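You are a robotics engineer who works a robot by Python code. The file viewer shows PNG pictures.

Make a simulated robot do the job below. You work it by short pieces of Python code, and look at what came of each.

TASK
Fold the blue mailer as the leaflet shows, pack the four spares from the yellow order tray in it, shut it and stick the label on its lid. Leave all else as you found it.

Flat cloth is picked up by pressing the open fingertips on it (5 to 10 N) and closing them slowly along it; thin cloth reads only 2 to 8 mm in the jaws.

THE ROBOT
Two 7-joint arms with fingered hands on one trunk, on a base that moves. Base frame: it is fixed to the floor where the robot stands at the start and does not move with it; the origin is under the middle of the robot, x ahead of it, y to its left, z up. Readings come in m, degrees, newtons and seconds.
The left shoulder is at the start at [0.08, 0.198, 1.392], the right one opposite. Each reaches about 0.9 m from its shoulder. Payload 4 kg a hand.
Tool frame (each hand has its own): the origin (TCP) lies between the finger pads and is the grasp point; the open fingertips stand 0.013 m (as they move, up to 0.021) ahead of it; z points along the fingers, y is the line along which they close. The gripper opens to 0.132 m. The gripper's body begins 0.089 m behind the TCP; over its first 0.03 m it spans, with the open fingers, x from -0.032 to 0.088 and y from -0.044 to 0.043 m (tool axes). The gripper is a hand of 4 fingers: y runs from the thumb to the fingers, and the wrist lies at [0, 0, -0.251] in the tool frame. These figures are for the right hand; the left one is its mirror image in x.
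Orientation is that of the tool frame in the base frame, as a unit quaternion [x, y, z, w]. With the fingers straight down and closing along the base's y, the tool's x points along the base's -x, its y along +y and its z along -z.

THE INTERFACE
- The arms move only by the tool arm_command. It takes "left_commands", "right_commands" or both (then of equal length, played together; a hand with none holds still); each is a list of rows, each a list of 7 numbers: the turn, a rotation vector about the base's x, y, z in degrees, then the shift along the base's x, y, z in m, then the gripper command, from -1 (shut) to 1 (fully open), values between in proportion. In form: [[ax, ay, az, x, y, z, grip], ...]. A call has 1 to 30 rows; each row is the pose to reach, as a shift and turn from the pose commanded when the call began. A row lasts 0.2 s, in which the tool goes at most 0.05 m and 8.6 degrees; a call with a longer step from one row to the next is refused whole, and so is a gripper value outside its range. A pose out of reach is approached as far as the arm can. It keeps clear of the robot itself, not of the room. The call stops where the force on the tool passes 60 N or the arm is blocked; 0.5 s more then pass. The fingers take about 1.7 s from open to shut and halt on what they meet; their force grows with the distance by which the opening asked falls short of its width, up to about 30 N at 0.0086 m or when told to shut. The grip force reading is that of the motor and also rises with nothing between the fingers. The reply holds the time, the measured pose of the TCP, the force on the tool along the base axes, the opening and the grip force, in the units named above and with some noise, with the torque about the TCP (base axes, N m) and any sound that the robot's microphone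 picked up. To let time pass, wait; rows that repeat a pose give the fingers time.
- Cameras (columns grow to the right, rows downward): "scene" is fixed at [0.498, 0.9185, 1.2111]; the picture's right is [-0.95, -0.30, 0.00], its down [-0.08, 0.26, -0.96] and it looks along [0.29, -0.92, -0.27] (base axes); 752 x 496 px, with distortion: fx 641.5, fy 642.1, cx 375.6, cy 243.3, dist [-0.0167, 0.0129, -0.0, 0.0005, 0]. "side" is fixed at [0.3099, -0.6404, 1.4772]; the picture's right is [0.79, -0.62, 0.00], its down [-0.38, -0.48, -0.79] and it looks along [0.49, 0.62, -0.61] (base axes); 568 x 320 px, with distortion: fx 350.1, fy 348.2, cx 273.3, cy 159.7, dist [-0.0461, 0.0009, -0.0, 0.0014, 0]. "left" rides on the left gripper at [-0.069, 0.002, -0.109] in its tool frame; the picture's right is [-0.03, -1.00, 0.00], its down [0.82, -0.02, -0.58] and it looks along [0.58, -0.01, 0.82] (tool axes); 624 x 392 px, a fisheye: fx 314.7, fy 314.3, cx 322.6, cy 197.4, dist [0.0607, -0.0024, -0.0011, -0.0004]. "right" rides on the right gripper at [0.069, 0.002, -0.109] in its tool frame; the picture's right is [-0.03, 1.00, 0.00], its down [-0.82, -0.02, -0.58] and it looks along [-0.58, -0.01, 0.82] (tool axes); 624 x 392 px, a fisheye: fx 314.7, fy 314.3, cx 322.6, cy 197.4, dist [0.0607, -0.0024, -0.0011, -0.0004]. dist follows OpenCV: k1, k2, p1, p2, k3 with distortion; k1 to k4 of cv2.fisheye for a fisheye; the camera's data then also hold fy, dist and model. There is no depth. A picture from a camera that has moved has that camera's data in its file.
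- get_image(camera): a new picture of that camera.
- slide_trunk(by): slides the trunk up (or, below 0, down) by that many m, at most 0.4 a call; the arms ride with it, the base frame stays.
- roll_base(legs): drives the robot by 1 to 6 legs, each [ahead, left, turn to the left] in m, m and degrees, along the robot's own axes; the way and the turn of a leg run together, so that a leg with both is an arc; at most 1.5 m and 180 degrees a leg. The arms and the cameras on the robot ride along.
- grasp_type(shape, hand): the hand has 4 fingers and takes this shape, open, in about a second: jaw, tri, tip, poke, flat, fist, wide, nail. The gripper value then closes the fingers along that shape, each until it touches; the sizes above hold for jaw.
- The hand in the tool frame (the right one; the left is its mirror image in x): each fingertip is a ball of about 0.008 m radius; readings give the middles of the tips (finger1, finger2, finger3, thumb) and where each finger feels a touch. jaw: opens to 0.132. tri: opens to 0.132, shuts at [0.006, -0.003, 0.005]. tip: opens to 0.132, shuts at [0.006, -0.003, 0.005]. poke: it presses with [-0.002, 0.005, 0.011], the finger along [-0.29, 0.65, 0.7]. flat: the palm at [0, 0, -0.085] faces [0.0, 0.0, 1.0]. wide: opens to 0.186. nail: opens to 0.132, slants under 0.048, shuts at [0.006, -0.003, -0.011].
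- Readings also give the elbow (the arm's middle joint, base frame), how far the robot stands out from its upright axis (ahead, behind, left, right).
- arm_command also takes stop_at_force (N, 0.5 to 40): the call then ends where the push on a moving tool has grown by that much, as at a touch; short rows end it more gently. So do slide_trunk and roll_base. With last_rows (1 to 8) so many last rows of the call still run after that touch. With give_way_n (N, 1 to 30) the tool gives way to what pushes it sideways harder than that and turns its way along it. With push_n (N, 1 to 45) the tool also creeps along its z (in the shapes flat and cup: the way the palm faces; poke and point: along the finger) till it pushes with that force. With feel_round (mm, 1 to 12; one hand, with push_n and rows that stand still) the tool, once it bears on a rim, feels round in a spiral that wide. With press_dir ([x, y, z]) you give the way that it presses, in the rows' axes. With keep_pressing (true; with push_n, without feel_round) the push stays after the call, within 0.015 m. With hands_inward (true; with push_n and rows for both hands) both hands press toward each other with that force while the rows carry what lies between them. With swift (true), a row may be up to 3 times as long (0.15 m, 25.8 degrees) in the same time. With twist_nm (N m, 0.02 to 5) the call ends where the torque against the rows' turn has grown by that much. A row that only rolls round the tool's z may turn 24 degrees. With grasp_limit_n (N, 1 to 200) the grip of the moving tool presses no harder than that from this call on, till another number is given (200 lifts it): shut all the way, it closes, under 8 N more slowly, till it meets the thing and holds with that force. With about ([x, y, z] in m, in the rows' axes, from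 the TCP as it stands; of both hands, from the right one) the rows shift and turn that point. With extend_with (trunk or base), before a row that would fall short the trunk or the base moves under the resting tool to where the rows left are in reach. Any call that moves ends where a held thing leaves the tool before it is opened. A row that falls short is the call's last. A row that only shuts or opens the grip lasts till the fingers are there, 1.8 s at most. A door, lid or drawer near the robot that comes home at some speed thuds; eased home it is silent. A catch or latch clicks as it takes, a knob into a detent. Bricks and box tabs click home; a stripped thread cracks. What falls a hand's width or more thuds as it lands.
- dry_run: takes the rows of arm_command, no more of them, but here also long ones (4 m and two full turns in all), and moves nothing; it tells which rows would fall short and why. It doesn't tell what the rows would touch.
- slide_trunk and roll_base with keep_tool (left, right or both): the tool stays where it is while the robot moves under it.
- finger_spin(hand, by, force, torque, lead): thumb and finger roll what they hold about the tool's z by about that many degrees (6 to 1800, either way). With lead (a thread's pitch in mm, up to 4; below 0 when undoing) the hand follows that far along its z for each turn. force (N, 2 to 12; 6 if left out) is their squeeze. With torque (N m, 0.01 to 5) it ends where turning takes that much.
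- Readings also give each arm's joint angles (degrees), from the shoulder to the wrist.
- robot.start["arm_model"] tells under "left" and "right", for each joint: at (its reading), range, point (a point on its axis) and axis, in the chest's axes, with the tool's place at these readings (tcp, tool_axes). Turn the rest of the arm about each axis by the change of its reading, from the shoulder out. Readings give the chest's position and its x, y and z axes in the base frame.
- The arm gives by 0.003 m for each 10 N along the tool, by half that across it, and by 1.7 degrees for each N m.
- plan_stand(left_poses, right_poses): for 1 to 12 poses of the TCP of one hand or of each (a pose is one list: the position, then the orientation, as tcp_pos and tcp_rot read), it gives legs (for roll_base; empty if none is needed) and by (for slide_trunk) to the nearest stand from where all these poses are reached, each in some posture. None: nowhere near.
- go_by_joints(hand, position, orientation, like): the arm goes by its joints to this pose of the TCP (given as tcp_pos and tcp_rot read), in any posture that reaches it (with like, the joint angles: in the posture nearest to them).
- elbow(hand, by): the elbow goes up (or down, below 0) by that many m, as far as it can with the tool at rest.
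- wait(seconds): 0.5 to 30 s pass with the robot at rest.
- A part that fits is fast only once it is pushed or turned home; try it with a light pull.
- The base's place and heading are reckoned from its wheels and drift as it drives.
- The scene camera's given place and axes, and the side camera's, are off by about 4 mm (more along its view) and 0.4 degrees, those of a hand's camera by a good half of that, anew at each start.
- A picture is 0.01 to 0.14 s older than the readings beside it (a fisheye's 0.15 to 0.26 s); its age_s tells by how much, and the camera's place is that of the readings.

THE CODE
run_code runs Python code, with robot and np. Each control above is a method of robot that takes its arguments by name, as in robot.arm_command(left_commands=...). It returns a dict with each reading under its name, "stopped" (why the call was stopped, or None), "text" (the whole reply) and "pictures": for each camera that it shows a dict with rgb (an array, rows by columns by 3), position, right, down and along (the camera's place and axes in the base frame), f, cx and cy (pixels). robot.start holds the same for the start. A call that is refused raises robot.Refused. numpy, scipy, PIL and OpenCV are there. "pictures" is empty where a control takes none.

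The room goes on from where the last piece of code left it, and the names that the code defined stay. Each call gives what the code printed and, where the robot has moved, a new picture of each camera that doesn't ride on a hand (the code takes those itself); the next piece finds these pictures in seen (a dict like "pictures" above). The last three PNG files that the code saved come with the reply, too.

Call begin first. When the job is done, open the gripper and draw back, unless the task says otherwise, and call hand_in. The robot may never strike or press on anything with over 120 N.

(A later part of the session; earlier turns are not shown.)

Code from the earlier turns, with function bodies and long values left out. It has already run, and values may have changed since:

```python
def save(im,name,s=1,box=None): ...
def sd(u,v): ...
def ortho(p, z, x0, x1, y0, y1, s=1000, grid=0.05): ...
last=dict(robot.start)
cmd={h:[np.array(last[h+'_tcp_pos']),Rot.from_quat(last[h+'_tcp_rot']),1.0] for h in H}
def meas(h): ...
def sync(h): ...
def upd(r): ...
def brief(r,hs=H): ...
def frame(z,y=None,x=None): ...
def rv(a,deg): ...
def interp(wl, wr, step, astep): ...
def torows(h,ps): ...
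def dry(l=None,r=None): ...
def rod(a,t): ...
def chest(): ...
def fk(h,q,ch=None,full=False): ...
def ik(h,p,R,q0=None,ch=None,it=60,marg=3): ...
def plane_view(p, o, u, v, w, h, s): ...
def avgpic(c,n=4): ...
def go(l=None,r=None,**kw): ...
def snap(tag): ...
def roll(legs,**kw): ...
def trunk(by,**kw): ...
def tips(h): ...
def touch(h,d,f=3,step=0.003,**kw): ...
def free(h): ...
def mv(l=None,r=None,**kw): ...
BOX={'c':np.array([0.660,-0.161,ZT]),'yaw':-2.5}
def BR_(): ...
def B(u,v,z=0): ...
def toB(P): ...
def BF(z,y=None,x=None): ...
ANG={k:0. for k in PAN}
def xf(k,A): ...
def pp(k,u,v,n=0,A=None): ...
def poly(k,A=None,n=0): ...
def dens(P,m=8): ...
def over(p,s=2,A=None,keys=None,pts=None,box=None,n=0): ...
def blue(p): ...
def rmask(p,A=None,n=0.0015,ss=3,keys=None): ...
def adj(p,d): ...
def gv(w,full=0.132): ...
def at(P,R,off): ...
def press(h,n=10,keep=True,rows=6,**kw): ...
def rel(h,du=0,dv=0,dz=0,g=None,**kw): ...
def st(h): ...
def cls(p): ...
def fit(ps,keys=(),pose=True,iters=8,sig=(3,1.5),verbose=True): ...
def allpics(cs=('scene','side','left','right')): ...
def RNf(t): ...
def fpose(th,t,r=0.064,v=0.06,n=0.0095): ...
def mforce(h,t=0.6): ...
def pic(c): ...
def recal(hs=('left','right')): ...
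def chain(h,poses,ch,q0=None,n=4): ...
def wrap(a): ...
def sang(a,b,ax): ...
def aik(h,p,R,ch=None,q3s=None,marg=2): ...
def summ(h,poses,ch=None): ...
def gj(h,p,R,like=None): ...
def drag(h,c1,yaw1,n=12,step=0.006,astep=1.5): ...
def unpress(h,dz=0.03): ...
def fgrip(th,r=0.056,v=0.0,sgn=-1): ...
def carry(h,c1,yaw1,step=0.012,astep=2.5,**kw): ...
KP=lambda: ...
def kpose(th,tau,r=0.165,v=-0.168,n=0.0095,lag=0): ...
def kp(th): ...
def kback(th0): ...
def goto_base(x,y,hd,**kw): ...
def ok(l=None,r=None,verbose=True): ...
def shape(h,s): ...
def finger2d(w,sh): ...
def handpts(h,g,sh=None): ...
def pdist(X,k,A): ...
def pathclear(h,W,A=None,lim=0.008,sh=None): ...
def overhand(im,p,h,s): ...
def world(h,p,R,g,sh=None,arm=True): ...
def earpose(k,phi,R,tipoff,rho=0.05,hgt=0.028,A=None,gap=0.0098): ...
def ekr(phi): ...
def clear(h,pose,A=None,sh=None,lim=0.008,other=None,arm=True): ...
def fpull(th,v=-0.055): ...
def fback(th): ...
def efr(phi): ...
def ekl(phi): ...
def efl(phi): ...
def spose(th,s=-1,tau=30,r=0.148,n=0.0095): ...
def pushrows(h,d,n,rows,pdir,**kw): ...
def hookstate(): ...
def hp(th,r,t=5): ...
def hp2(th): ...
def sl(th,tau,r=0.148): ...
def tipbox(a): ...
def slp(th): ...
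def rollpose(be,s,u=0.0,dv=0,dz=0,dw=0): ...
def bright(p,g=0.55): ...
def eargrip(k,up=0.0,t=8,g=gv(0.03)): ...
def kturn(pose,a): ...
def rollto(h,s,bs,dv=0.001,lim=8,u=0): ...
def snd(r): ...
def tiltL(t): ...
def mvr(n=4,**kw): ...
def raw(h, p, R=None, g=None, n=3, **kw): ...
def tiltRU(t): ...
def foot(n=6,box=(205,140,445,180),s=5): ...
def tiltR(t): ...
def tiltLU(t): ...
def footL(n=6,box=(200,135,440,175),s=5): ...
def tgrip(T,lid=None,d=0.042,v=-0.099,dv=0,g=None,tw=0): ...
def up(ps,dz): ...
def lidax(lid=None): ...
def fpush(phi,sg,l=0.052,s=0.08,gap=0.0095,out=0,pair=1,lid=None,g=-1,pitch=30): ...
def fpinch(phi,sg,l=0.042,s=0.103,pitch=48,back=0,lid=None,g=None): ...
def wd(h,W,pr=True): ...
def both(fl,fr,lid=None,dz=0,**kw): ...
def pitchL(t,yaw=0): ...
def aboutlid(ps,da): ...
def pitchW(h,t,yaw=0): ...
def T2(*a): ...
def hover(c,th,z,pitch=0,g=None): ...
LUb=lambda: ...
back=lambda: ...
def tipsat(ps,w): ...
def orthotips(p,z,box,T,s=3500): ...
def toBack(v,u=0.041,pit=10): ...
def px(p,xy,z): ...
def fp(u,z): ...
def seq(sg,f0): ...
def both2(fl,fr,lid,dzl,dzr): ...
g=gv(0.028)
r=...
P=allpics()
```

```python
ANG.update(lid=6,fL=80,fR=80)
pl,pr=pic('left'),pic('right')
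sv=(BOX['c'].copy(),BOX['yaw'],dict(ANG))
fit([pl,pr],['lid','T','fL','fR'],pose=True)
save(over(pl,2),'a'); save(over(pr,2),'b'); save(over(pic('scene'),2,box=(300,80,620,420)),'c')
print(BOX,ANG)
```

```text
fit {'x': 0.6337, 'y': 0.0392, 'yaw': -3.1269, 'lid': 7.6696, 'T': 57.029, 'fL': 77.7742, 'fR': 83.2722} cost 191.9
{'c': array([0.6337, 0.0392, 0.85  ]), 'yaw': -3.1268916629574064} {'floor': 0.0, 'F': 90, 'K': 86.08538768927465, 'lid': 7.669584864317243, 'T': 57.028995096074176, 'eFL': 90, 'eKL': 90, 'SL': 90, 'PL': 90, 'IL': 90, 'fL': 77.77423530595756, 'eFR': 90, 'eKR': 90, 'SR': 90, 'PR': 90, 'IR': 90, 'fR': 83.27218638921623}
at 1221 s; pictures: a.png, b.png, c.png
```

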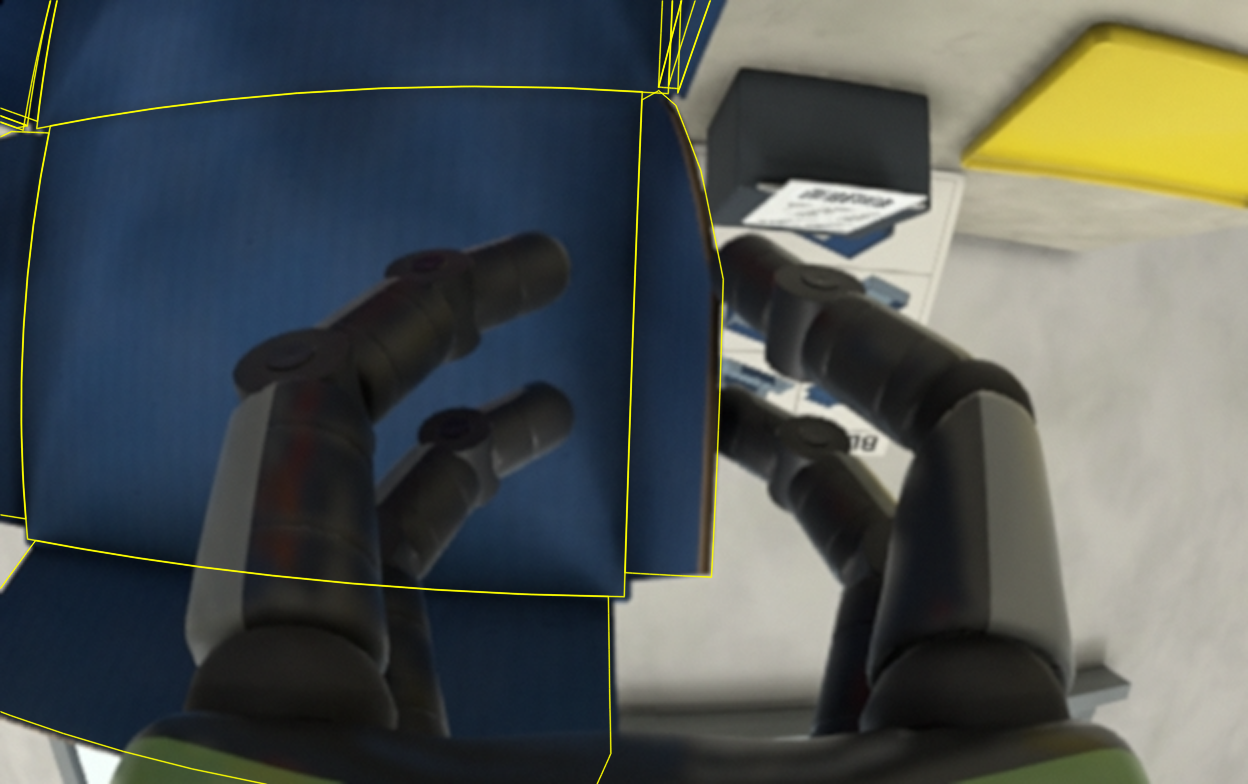

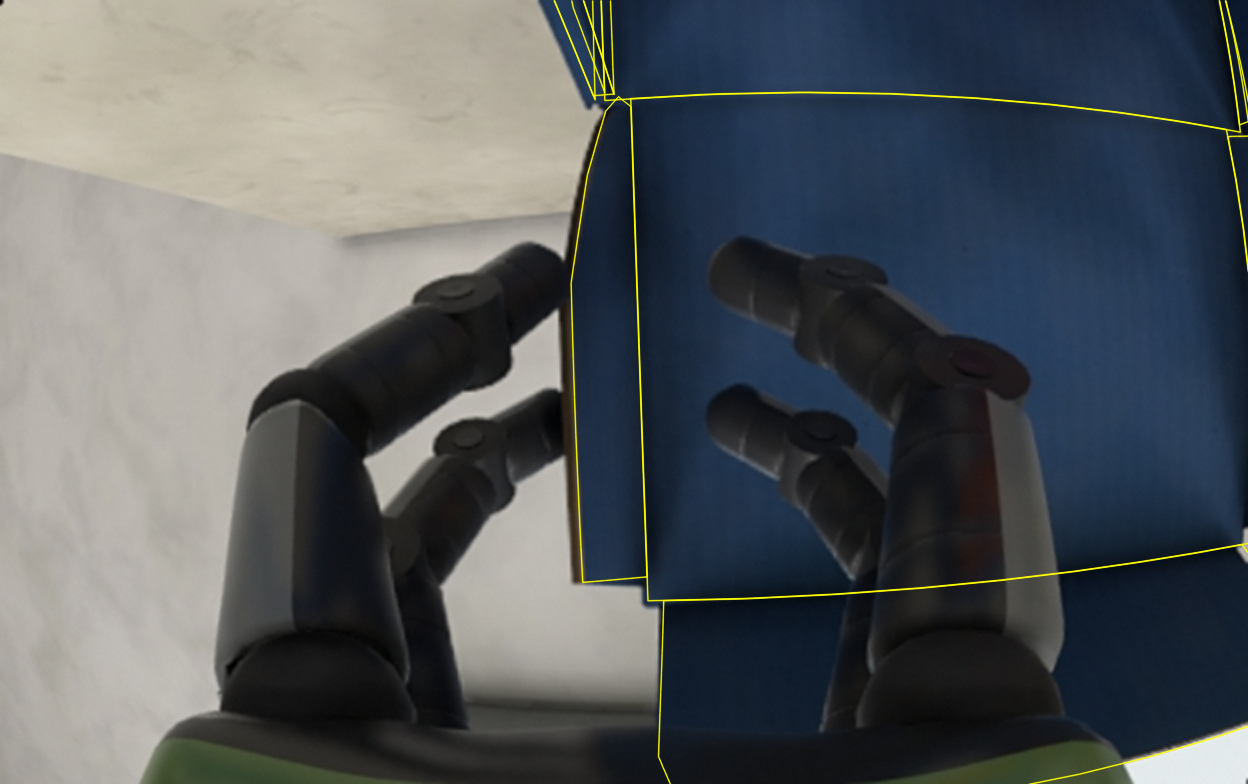

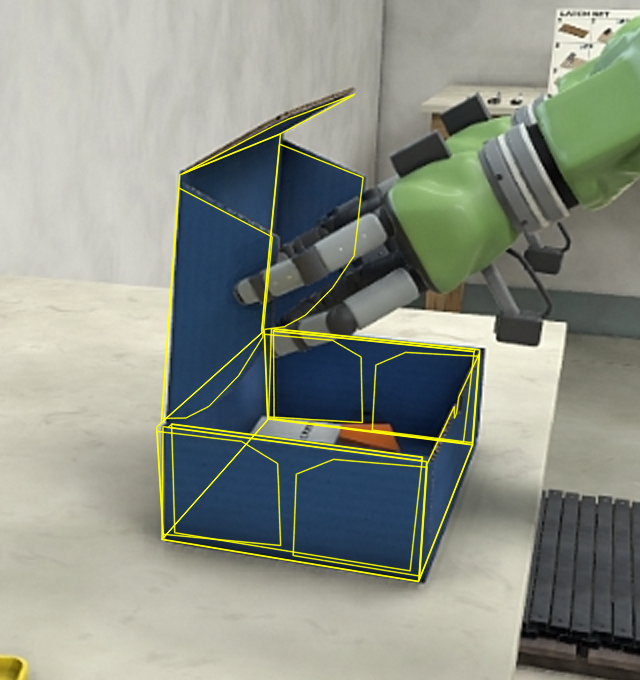

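```python
g=gv(0.028)
for phi,a in ((84,21),(76,20),(74,14),(72,8)):
    l=fpinch(phi,1,lid=a,g=g); rr=fpinch(phi,-1,lid=a,g=g)
    r=mvr(l=up(l,-0.002),r=up(rr,-0.002),step=0.006,astep=3)
    print(phi,a,snd(r),last['left_force'],last['right_force'],last['left_joint angles'][1],last['right_joint angles'][1])
ANG.update(fL=62,fR=62)
pl,pr=pic('left'),pic('right')
fit([pl,pr],['lid','T','fL','fR'],pose=True)
save(over(pl,1.5),'a'); save(over(pr,1.5),'b'); save(over(pic('scene'),2,box=(300,80,620,420)),'c')
```

```text
84 21 [] [-0.1, 1.0, -0.1] [-0.1, -0.1, -0.5] -21.9 -20.9
76 20 [] [-0.4, -0.4, -0.4] [0.4, 0.3, -0.4] -20.9 -19.7
74 14 [] [0.4, -0.4, 0.0] [-0.1, -0.4, -0.3] -15.1 -14.3
72 8 [] [0.4, 0.5, -0.9] [0.1, 0.9, -0.6] -8.2 -7.8
fit {'x': 0.6373, 'y': 0.0397, 'yaw': -3.9064, 'lid': 12.8422, 'T': 53.5311, 'fL': 69.6333, 'fR': 70.1296} cost 863.1
at 1226 s; pictures: scene, side, a.png, b.png, c.png
```

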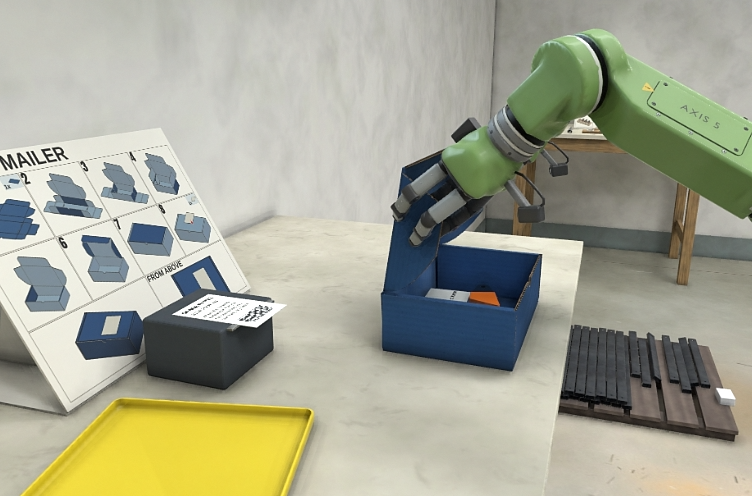

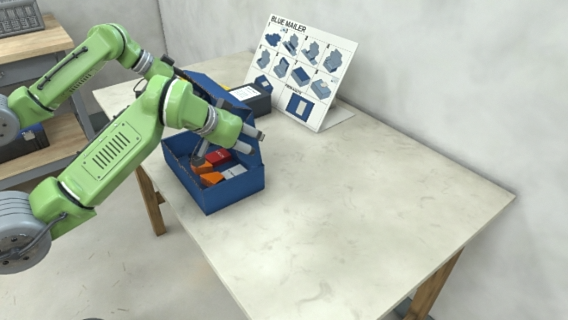

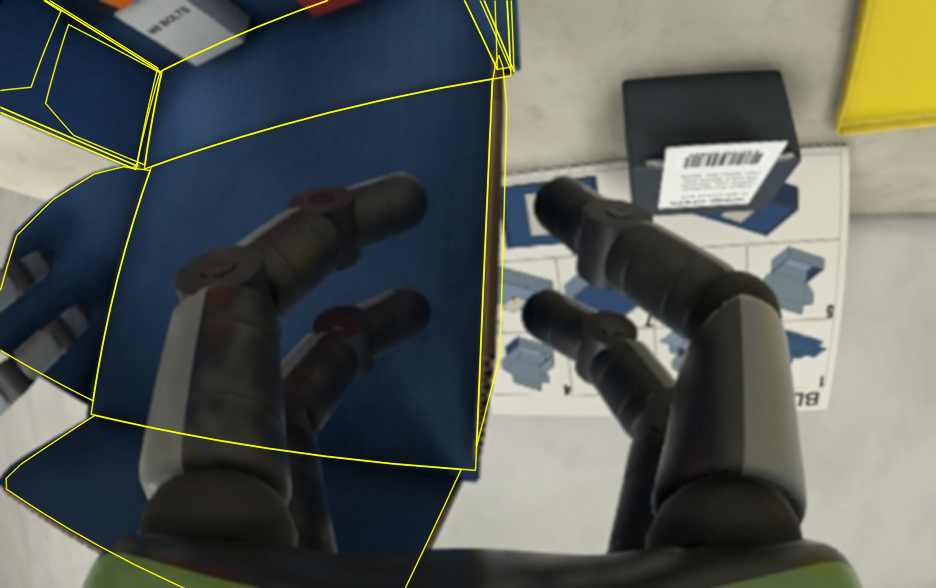

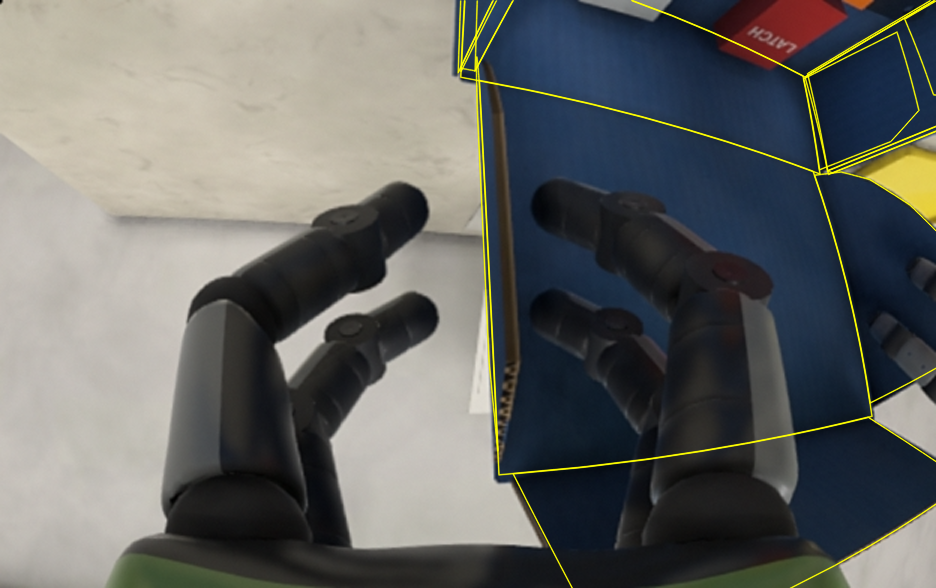

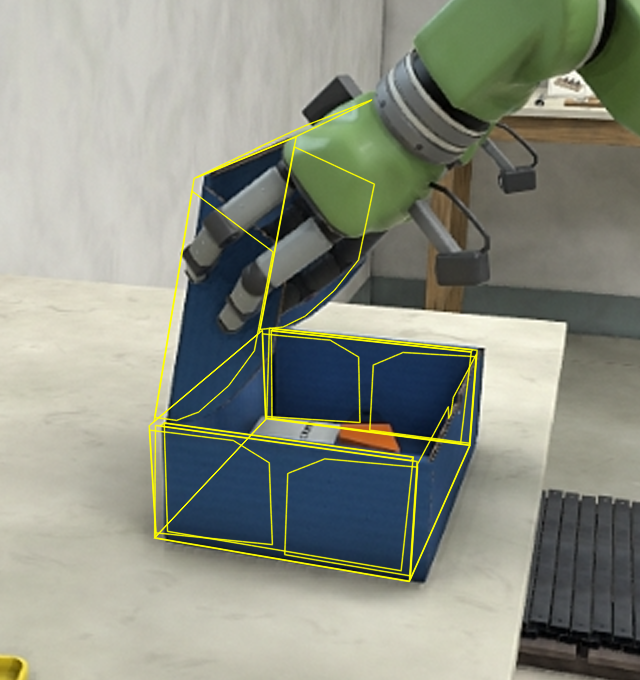

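```python
BOX['c'][:2]=[0.636,0.0397]; BOX['yaw']=-3.6
g=gv(0.028)
r=mvr(l=up(fpinch(71,1,lid=12,g=g),-0.003),r=up(fpinch(74,-1,lid=12,g=g),-0.003),step=0.005,astep=3)
r=upd(robot.arm_command(left_commands=[[0,0,0,0,0,0,-1]]*5,right_commands=[[0,0,0,0,0,0,-1]]*5,grasp_limit_n=22)); cmd['left'][2]=-1; cmd['right'][2]=-1
print(snd(r),last['left_force'],last['right_force'],last['left_grip_width'],last['right_grip_width'])
for ph in (80,88,95):
    if not both2(ph,ph,12,-0.002,-0.003): break
ANG.update(lid=12,fL=92,fR=92)
P=allpics()
save(P['scene'],'a',2,box=(150,60,620,420)); save(P['side'],'b',2.5,box=(80,0,500,320)); save(np.vstack([P['left']['rgb'],P['right']['rgb']]),'c',1.5)
```

```text
[] [0.4, 1.5, 0.5] [-0.1, -0.3, -0.1] 0.0012 0.0001
80 80 12 [] [-1.2, 2.1, -0.7] [-0.9, -1.7, 0.1] 0.0012 0.0001 None None
88 88 12 [] [0.2, 2.2, -1.0] [-0.4, -2.5, 0.5] 0.0012 0.0001 None None
95 95 12 [] [1.0, 2.7, -0.1] [-0.3, -3.6, 0.3] 0.0013 0.0001 None None
at 1233 s; pictures: scene, side, a.png, b.png, c.png
```

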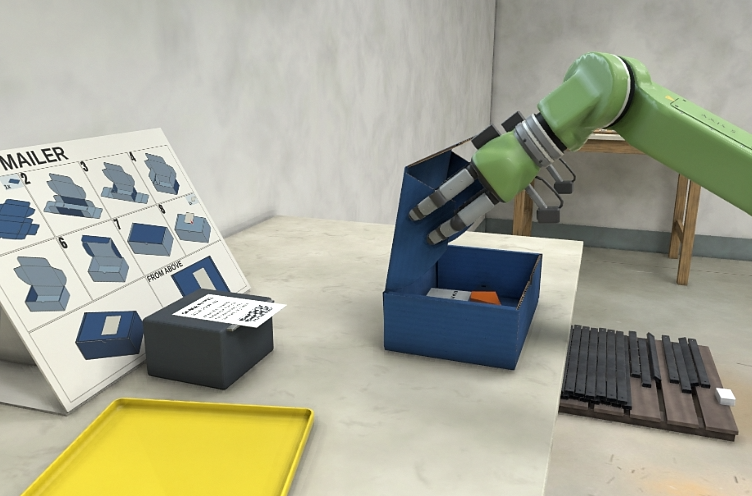

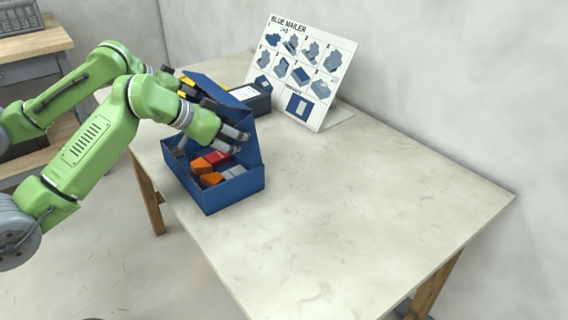

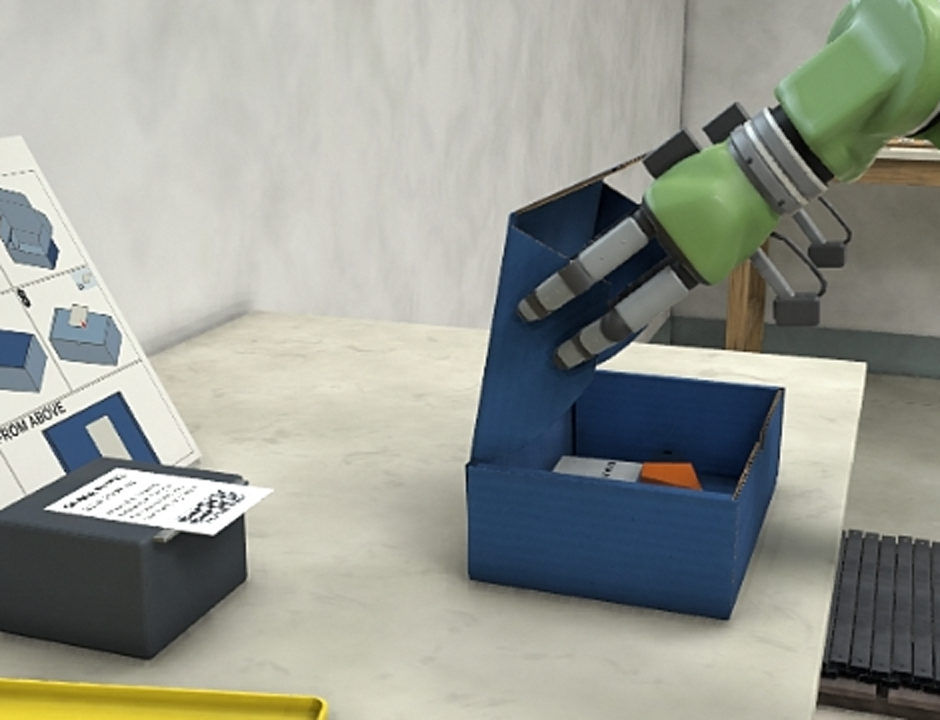

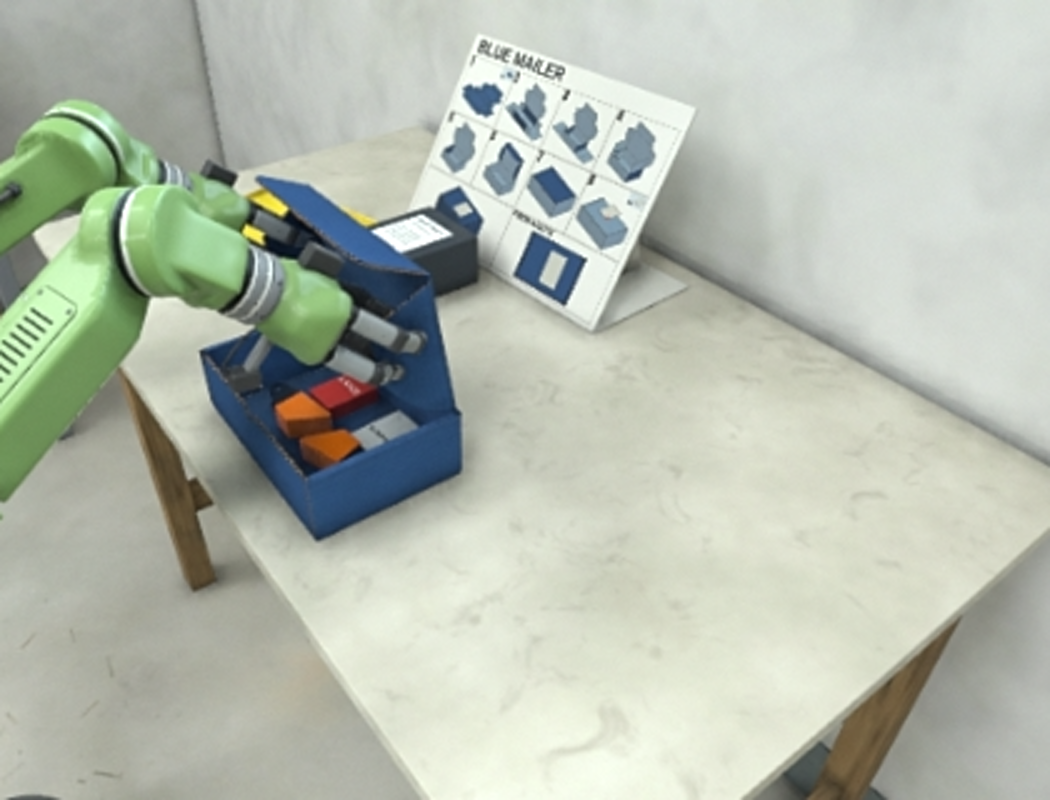

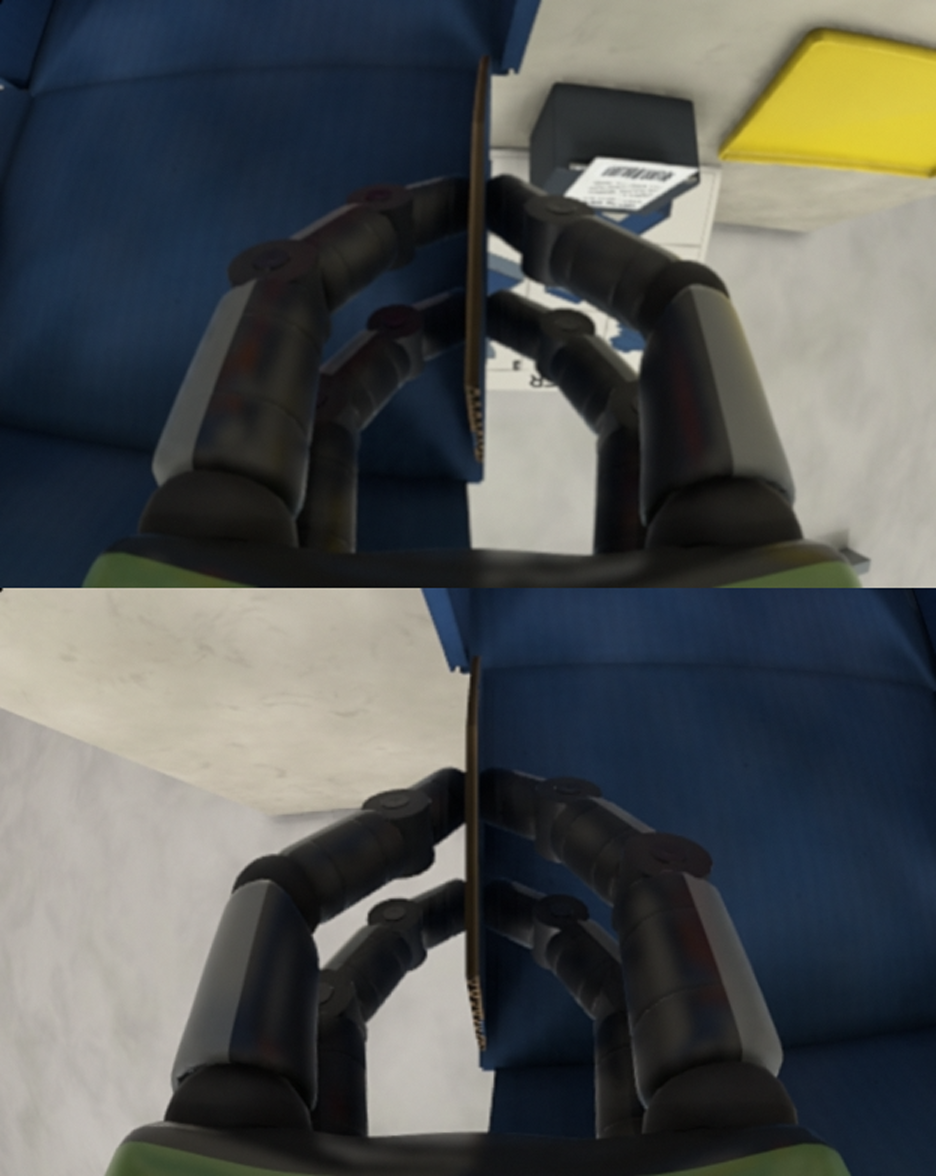

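```python
for a in (17,22,27,32,37,42):
    okk=both2(95,95,a,-0.002,-0.003); ANG['lid']=a
    print(last['left_joint angles'],last['right_joint angles'])
    if not okk or min(last['left_joint angles'][1],last['right_joint angles'][1])<-31: break
P=allpics()
save(P['scene'],'a',2,box=(150,60,620,420)); save(P['side'],'b',2.5,box=(80,0,500,320)); save(np.vstack([P['left']['rgb'],P['right']['rgb']]),'c',1.5)
```

```text
95 95 17 [] [0.4, 5.2, 0.3] [-0.5, -3.2, 0.1] 0.0013 0.0001 None None
[-14.8, -16.7, 61.8, 70.3, 4.4, -73.5, -50.3] [-15.0, -15.8, 58.0, 74.7, 3.2, -76.4, -47.0]
95 95 22 [] [0.3, 3.7, 0.0] [-0.3, -2.4, 1.6] 0.0014 0.0001 None None
[-15.5, -20.6, 59.1, 74.4, -1.3, -65.3, -50.4] [-15.8, -19.5, 55.1, 78.6, -2.9, -67.8, -46.9]
95 95 27 [] [0.7, 3.2, -1.0] [0.5, -3.7, 0.9] 0.0014 0.0001 None None
[-16.1, -23.5, 55.8, 77.7, -7.6, -56.5, -49.4] [-16.7, -22.4, 51.8, 81.8, -9.8, -59.2, -45.3]
95 95 32 [] [-0.7, 4.1, -0.1] [-1.2, -5.0, 2.6] 0.0014 0.0001 None None
[-16.8, -25.3, 51.8, 80.0, -15.5, -47.5, -46.7] [-17.5, -24.3, 48.0, 83.9, -17.6, -51.1, -42.5]
95 95 37 [] [-0.2, 3.6, 0.5] [-2.1, -3.6, 2.7] 0.0013 0.0001 None None
[-17.3, -25.8, 46.7, 81.8, -25.7, -38.9, -41.0] [-18.4, -24.6, 42.8, 85.3, -28.8, -42.5, -36.0]
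95 95 42 [] [-1.0, 4.2, 0.4] [-2.2, -2.5, 3.3] 0.0013 0.0001 None None
[-17.8, -24.5, 39.8, 83.6, -38.9, -31.3, -31.7] [-18.8, -23.6, 36.4, 86.7, -41.7, -35.3, -27.0]
at 1239 s; pictures: scene, side, a.png, b.png, c.png
```

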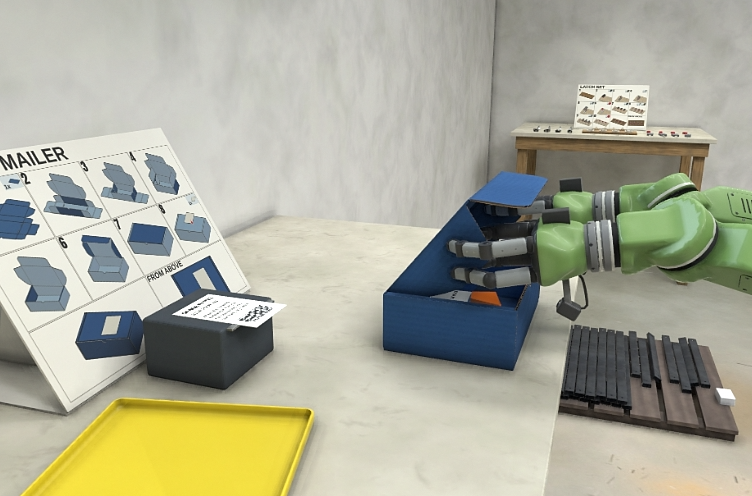

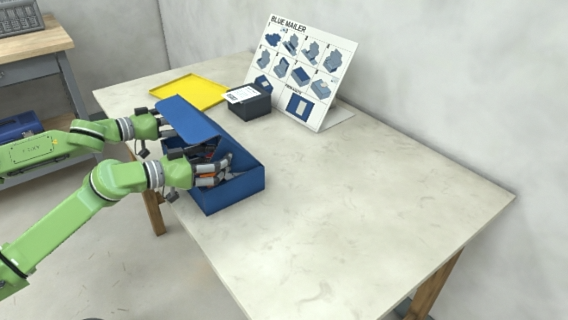

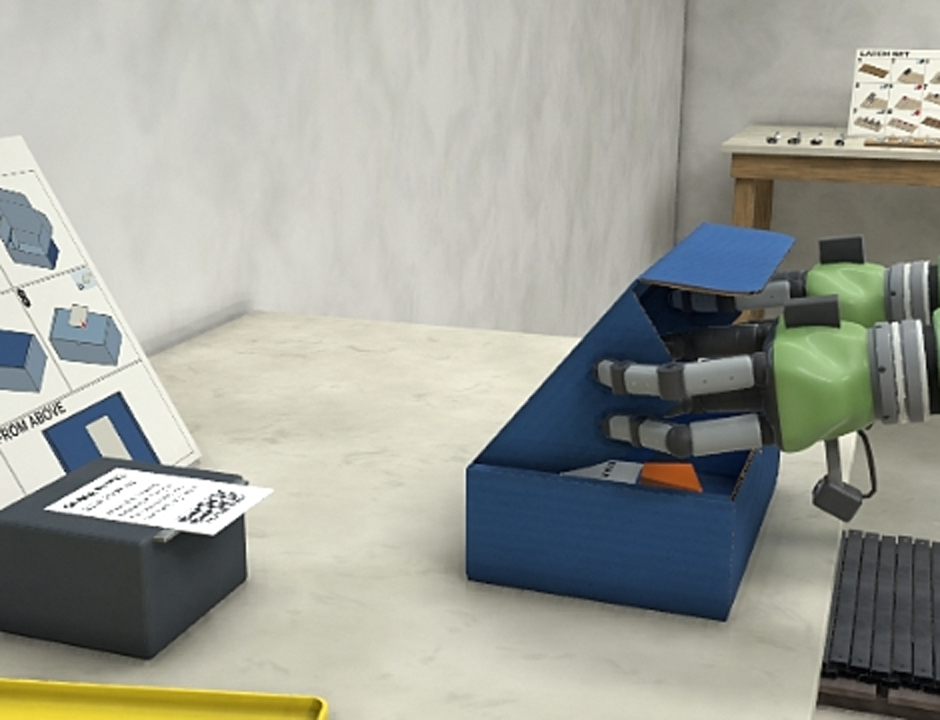

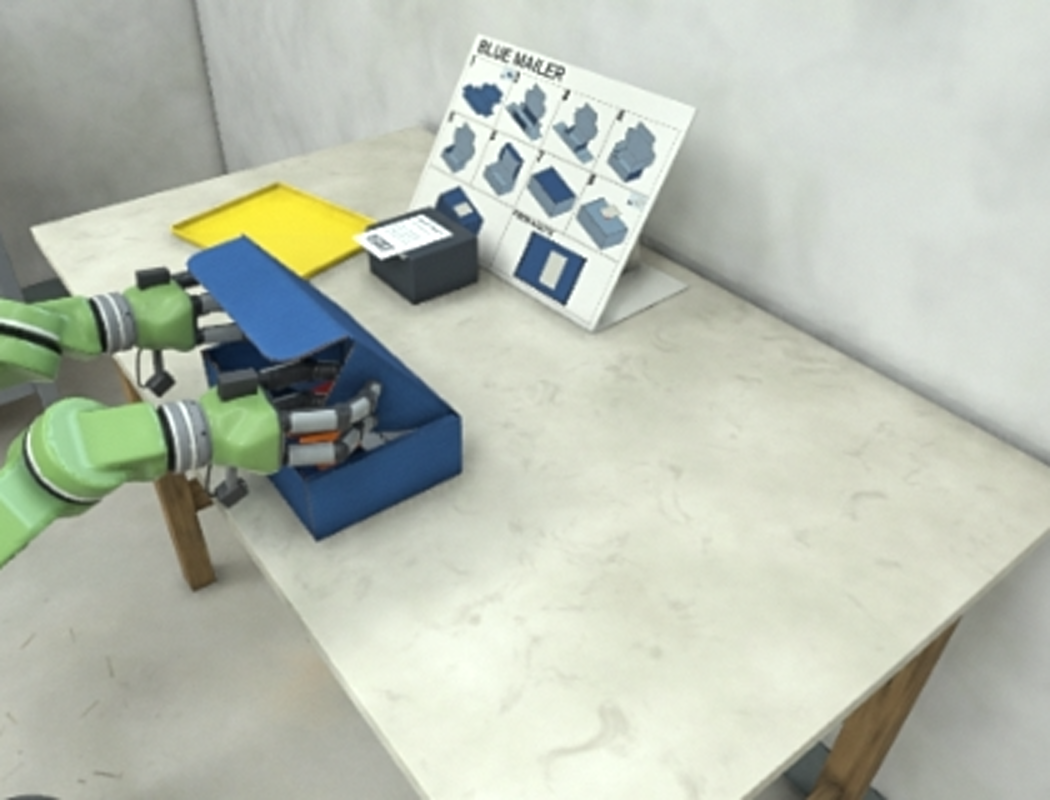

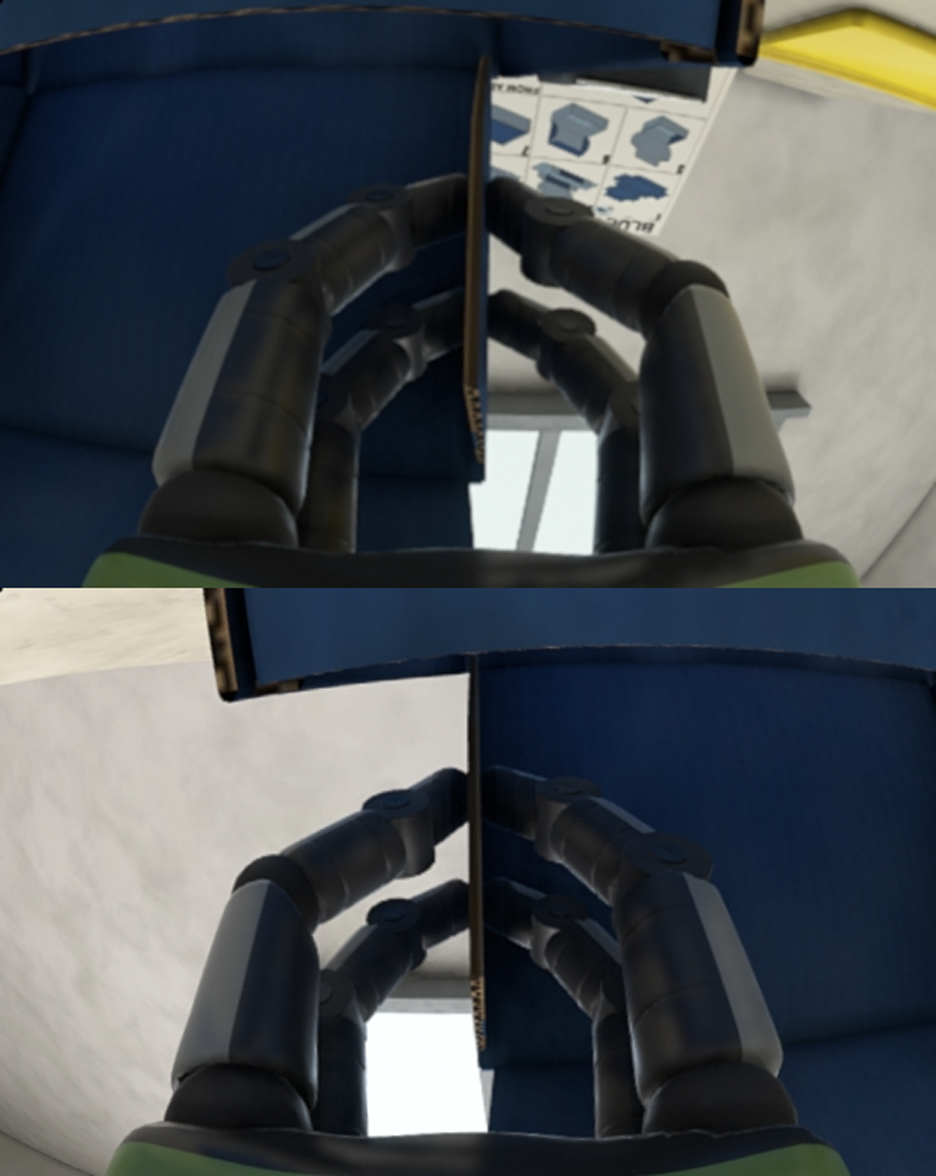

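```python
g=gv(0.024)
r=raw('right',cmd['right'][0],g=g,n=3,grasp_limit_n=200)
print(snd(r),last['left_force'],last['right_force'],last['left_grip_width'],last['right_grip_width'])
LH=[cmd['left'][0].copy(),cmd['left'][1]]
print(meas('left')[0],LH[0])
r=roll([[-0.08,0,0]],keep_tool='left'); cmd['left'][2]=-1; cmd['right'][2]=g
print(meas('left')[0],np.degrees((meas('left')[1]*LH[1].inv()).as_rotvec()))
P=allpics()
save(P['scene'],'a',2,box=(150,60,620,420)); save(P['side'],'b',2.5,box=(80,0,500,320)); save(np.vstack([P['left']['rgb'],P['right']['rgb']]),'c',1.5)
```

```text
[] [0.0, 2.2, 2.8] [-0.2, -0.4, 0.1] 0.0023 0.025
[0.6338 0.1519 0.9849] [0.6314 0.1533 0.9818]
t=1243.4 stop=None
  left p=[0.632, 0.1518, 0.9836] F=[-0.5, 1.2, 1.9] w=0.0014 gf=22.2
  right p=[0.5374, -0.0693, 0.9801] F=[-0.4, -0.2, -0.5] w=0.0241 gf=0.0
  # left_touch: [[-0.0185, 0.001, 0.0043], [0.0185, -0.0003, 0.0036], [0.0192, -0.0029, 0.0042], [-0.0179, -0.0015, 0.0047]]
  # stops so far: 2
[-0.0794, 0.0739, -2.3] [-0.0784, 0.0739, 1.3204]
[0.632  0.1518 0.9836] [ 0.0589 -0.2813 -0.4736]
at 1243 s; pictures: scene, side, a.png, b.png, c.png
```

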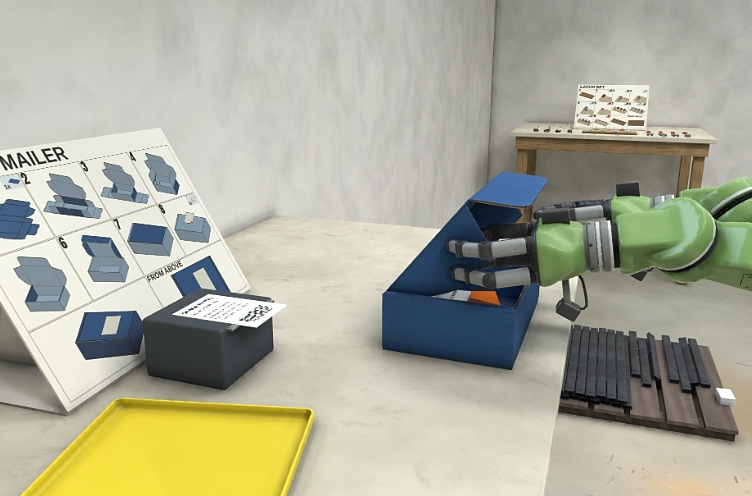

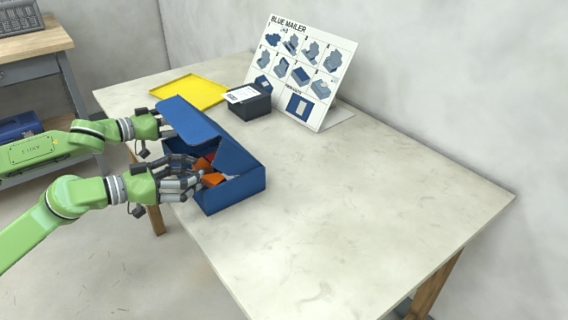

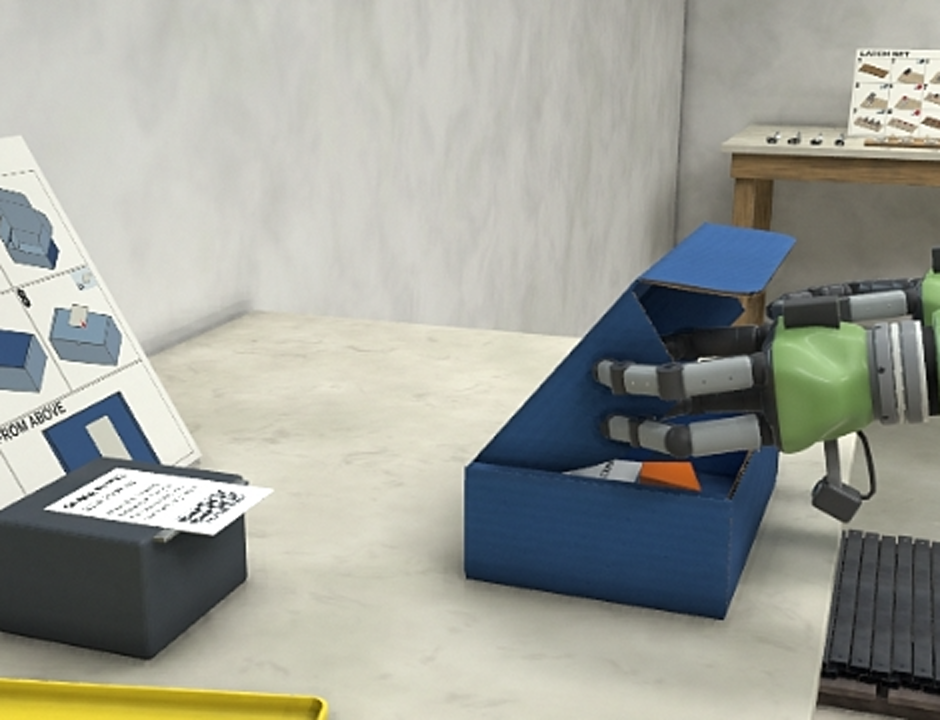

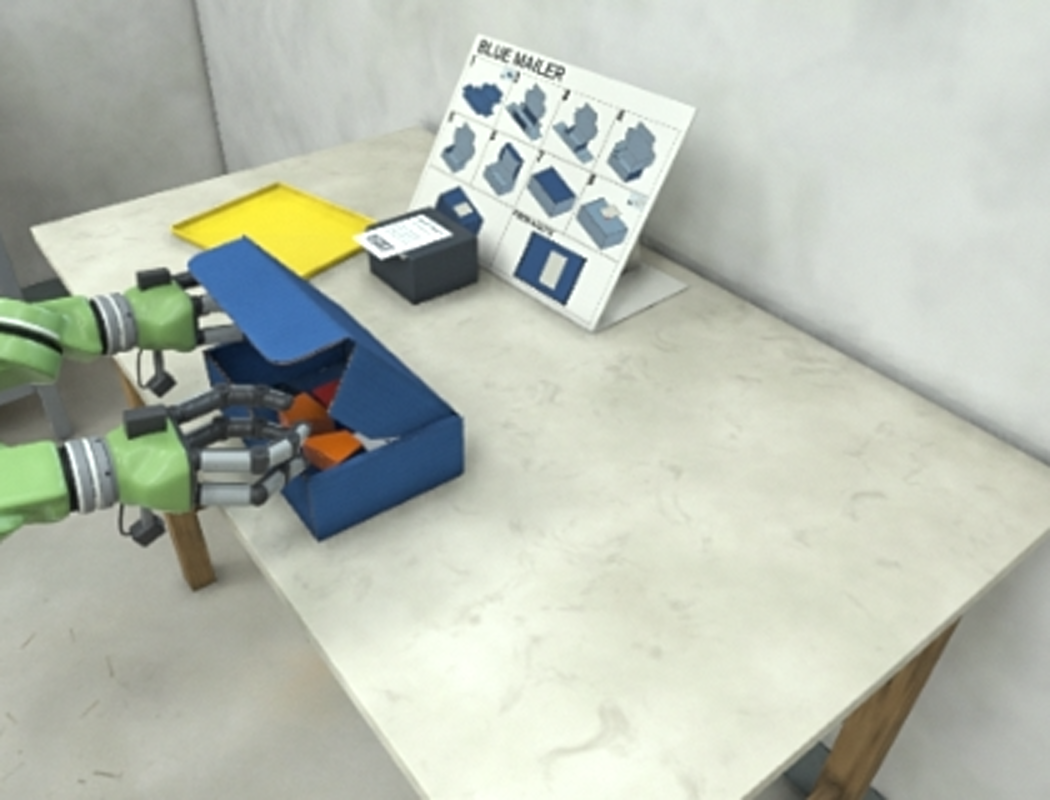

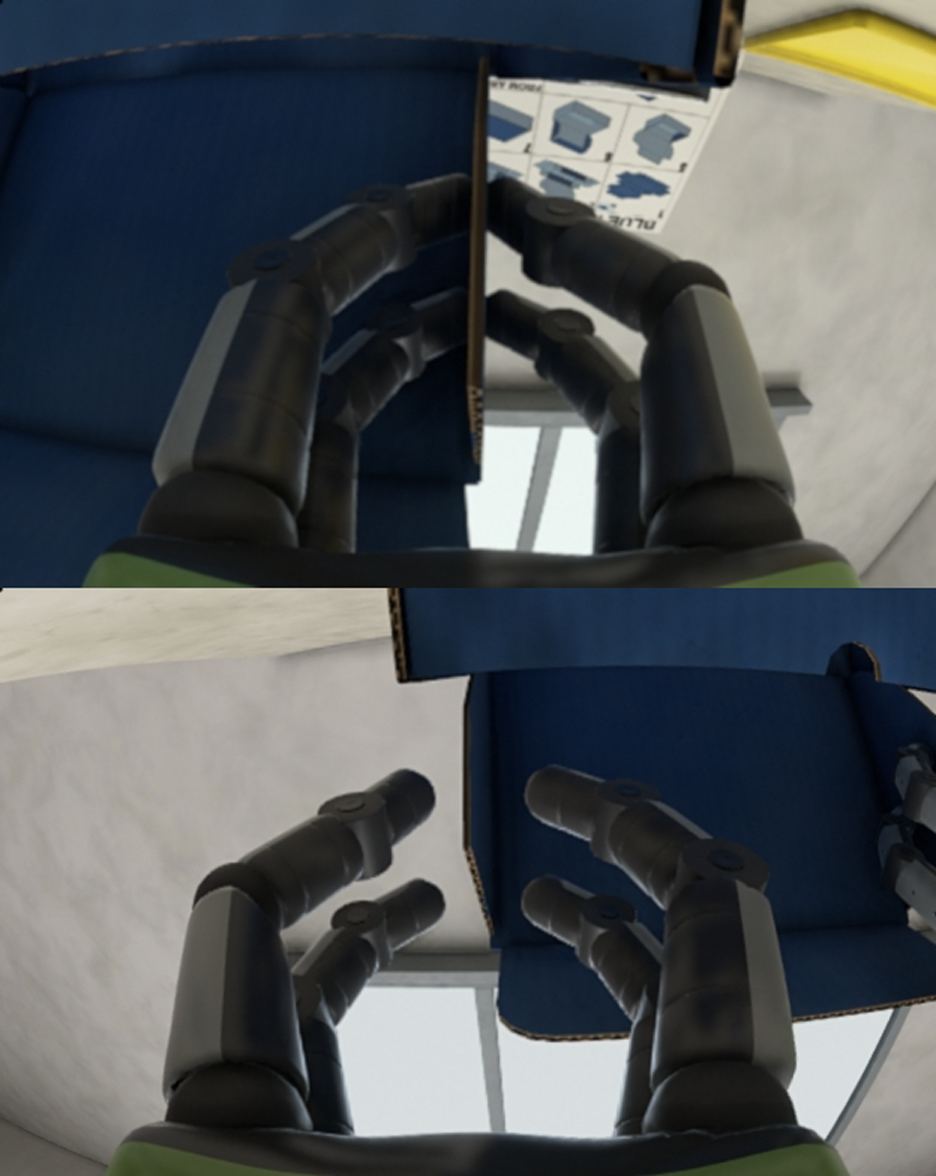

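```python
g=gv(0.052)
p0,R0,_=cmd['right']
W=[(p0+[-0.005,-0.10,0.02],R0,g),(np.array([0.545,-0.19,1.06]),rv('y',40)*R0,g),(np.array([0.55,-0.17,1.12]),BF((0.35,0,-0.94),x=(-0.66,-0.7,-0.25)),g),(np.array([0.56,-0.08,1.13]),BF((0.2,0.1,-0.97),y=(-0.98,0,-0.2)),g)]
wd('right',W); pathclear('right',W); print(ok(r=W))
print(cmd['right'][1].as_matrix().round(2))
```

```text
right wrist horiz min 0.296 end 0.517, dist max 0.520, dz -0.29..0.05
right path of 31 {}
True
[[-0.17  0.13  0.98]
 [ 0.07  0.99 -0.12]
 [-0.98  0.05 -0.18]]
at 1243 s; pictures: scene, side
```

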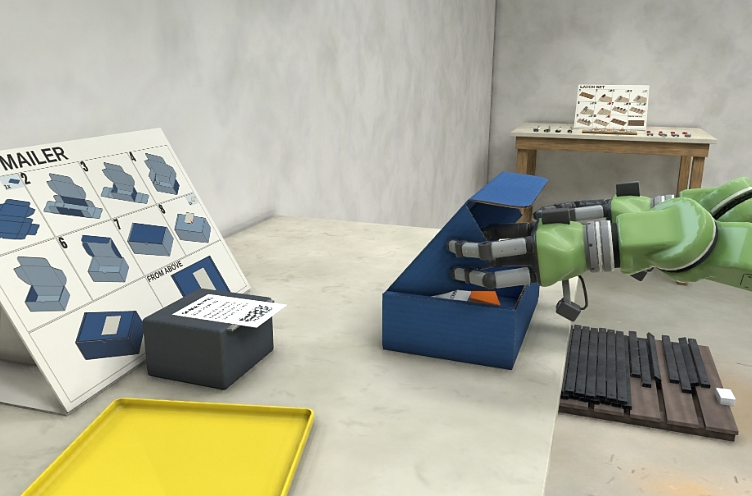

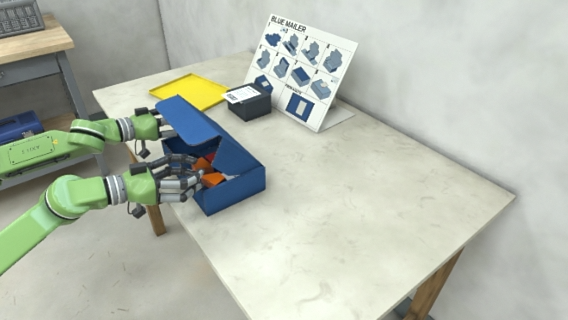

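```python
r=mv(r=W[:3],step=0.02,astep=6)
print(last['right_joint angles'],last['left_force'])
pr=pic('right'); save(over(pr,2),'a'); 
r=mv(r=W[3],step=0.02,astep=6)
print(last['right_joint angles'],last['left_force'],last['right_fingertips'])
pr2=pic('right'); save(over(pr2,2),'b'); save(over(pic('scene'),2,box=(300,0,700,420)),'c')
```

```text
t=1248.1 stop=None
  right p=[0.551, -0.1697, 1.1204] F=[-0.6, -0.7, -0.1] w=0.0512 gf=0.0
  # left_touch: [[-0.0196, 0.0002, 0.004], [0.0181, -0.0001, 0.0037], [0.0191, -0.0032, 0.0035], [-0.0178, -0.0017, 0.0041]]
  # right joints allow a turn about the tool's z of: [260.0, -110.0]
  # stops so far: 2
[2.2, 13.0, 81.4, 32.0, 50.4, -134.2, -85.9] [-0.3, 0.6, 1.9]
t=1250.4 stop=None
  right p=[0.5608, -0.0817, 1.1287] F=[0.0, 0.9, 0.3] w=0.0512 gf=0.1
  # left_touch: [[-0.0189, 0.0007, 0.0038], [0.0175, -0.0002, 0.0032], [0.0191, -0.0036, 0.0036], [-0.0191, -0.0021, 0.004]]
  # right joints allow a turn about the tool's z of: [290.0, -70.0]
  # stops so far: 2
[-5.3, 28.2, 71.7, 23.8, 61.8, -144.3, -114.6] [0.7, 0.6, 2.5] [[0.0185, 0.0352, 0.0053], [-0.0176, 0.0343, 0.0043], [-0.0183, -0.0326, 0.005], [0.0189, -0.0343, 0.0052]]
at 1250 s; pictures: scene, side, a.png, b.png, c.png
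```

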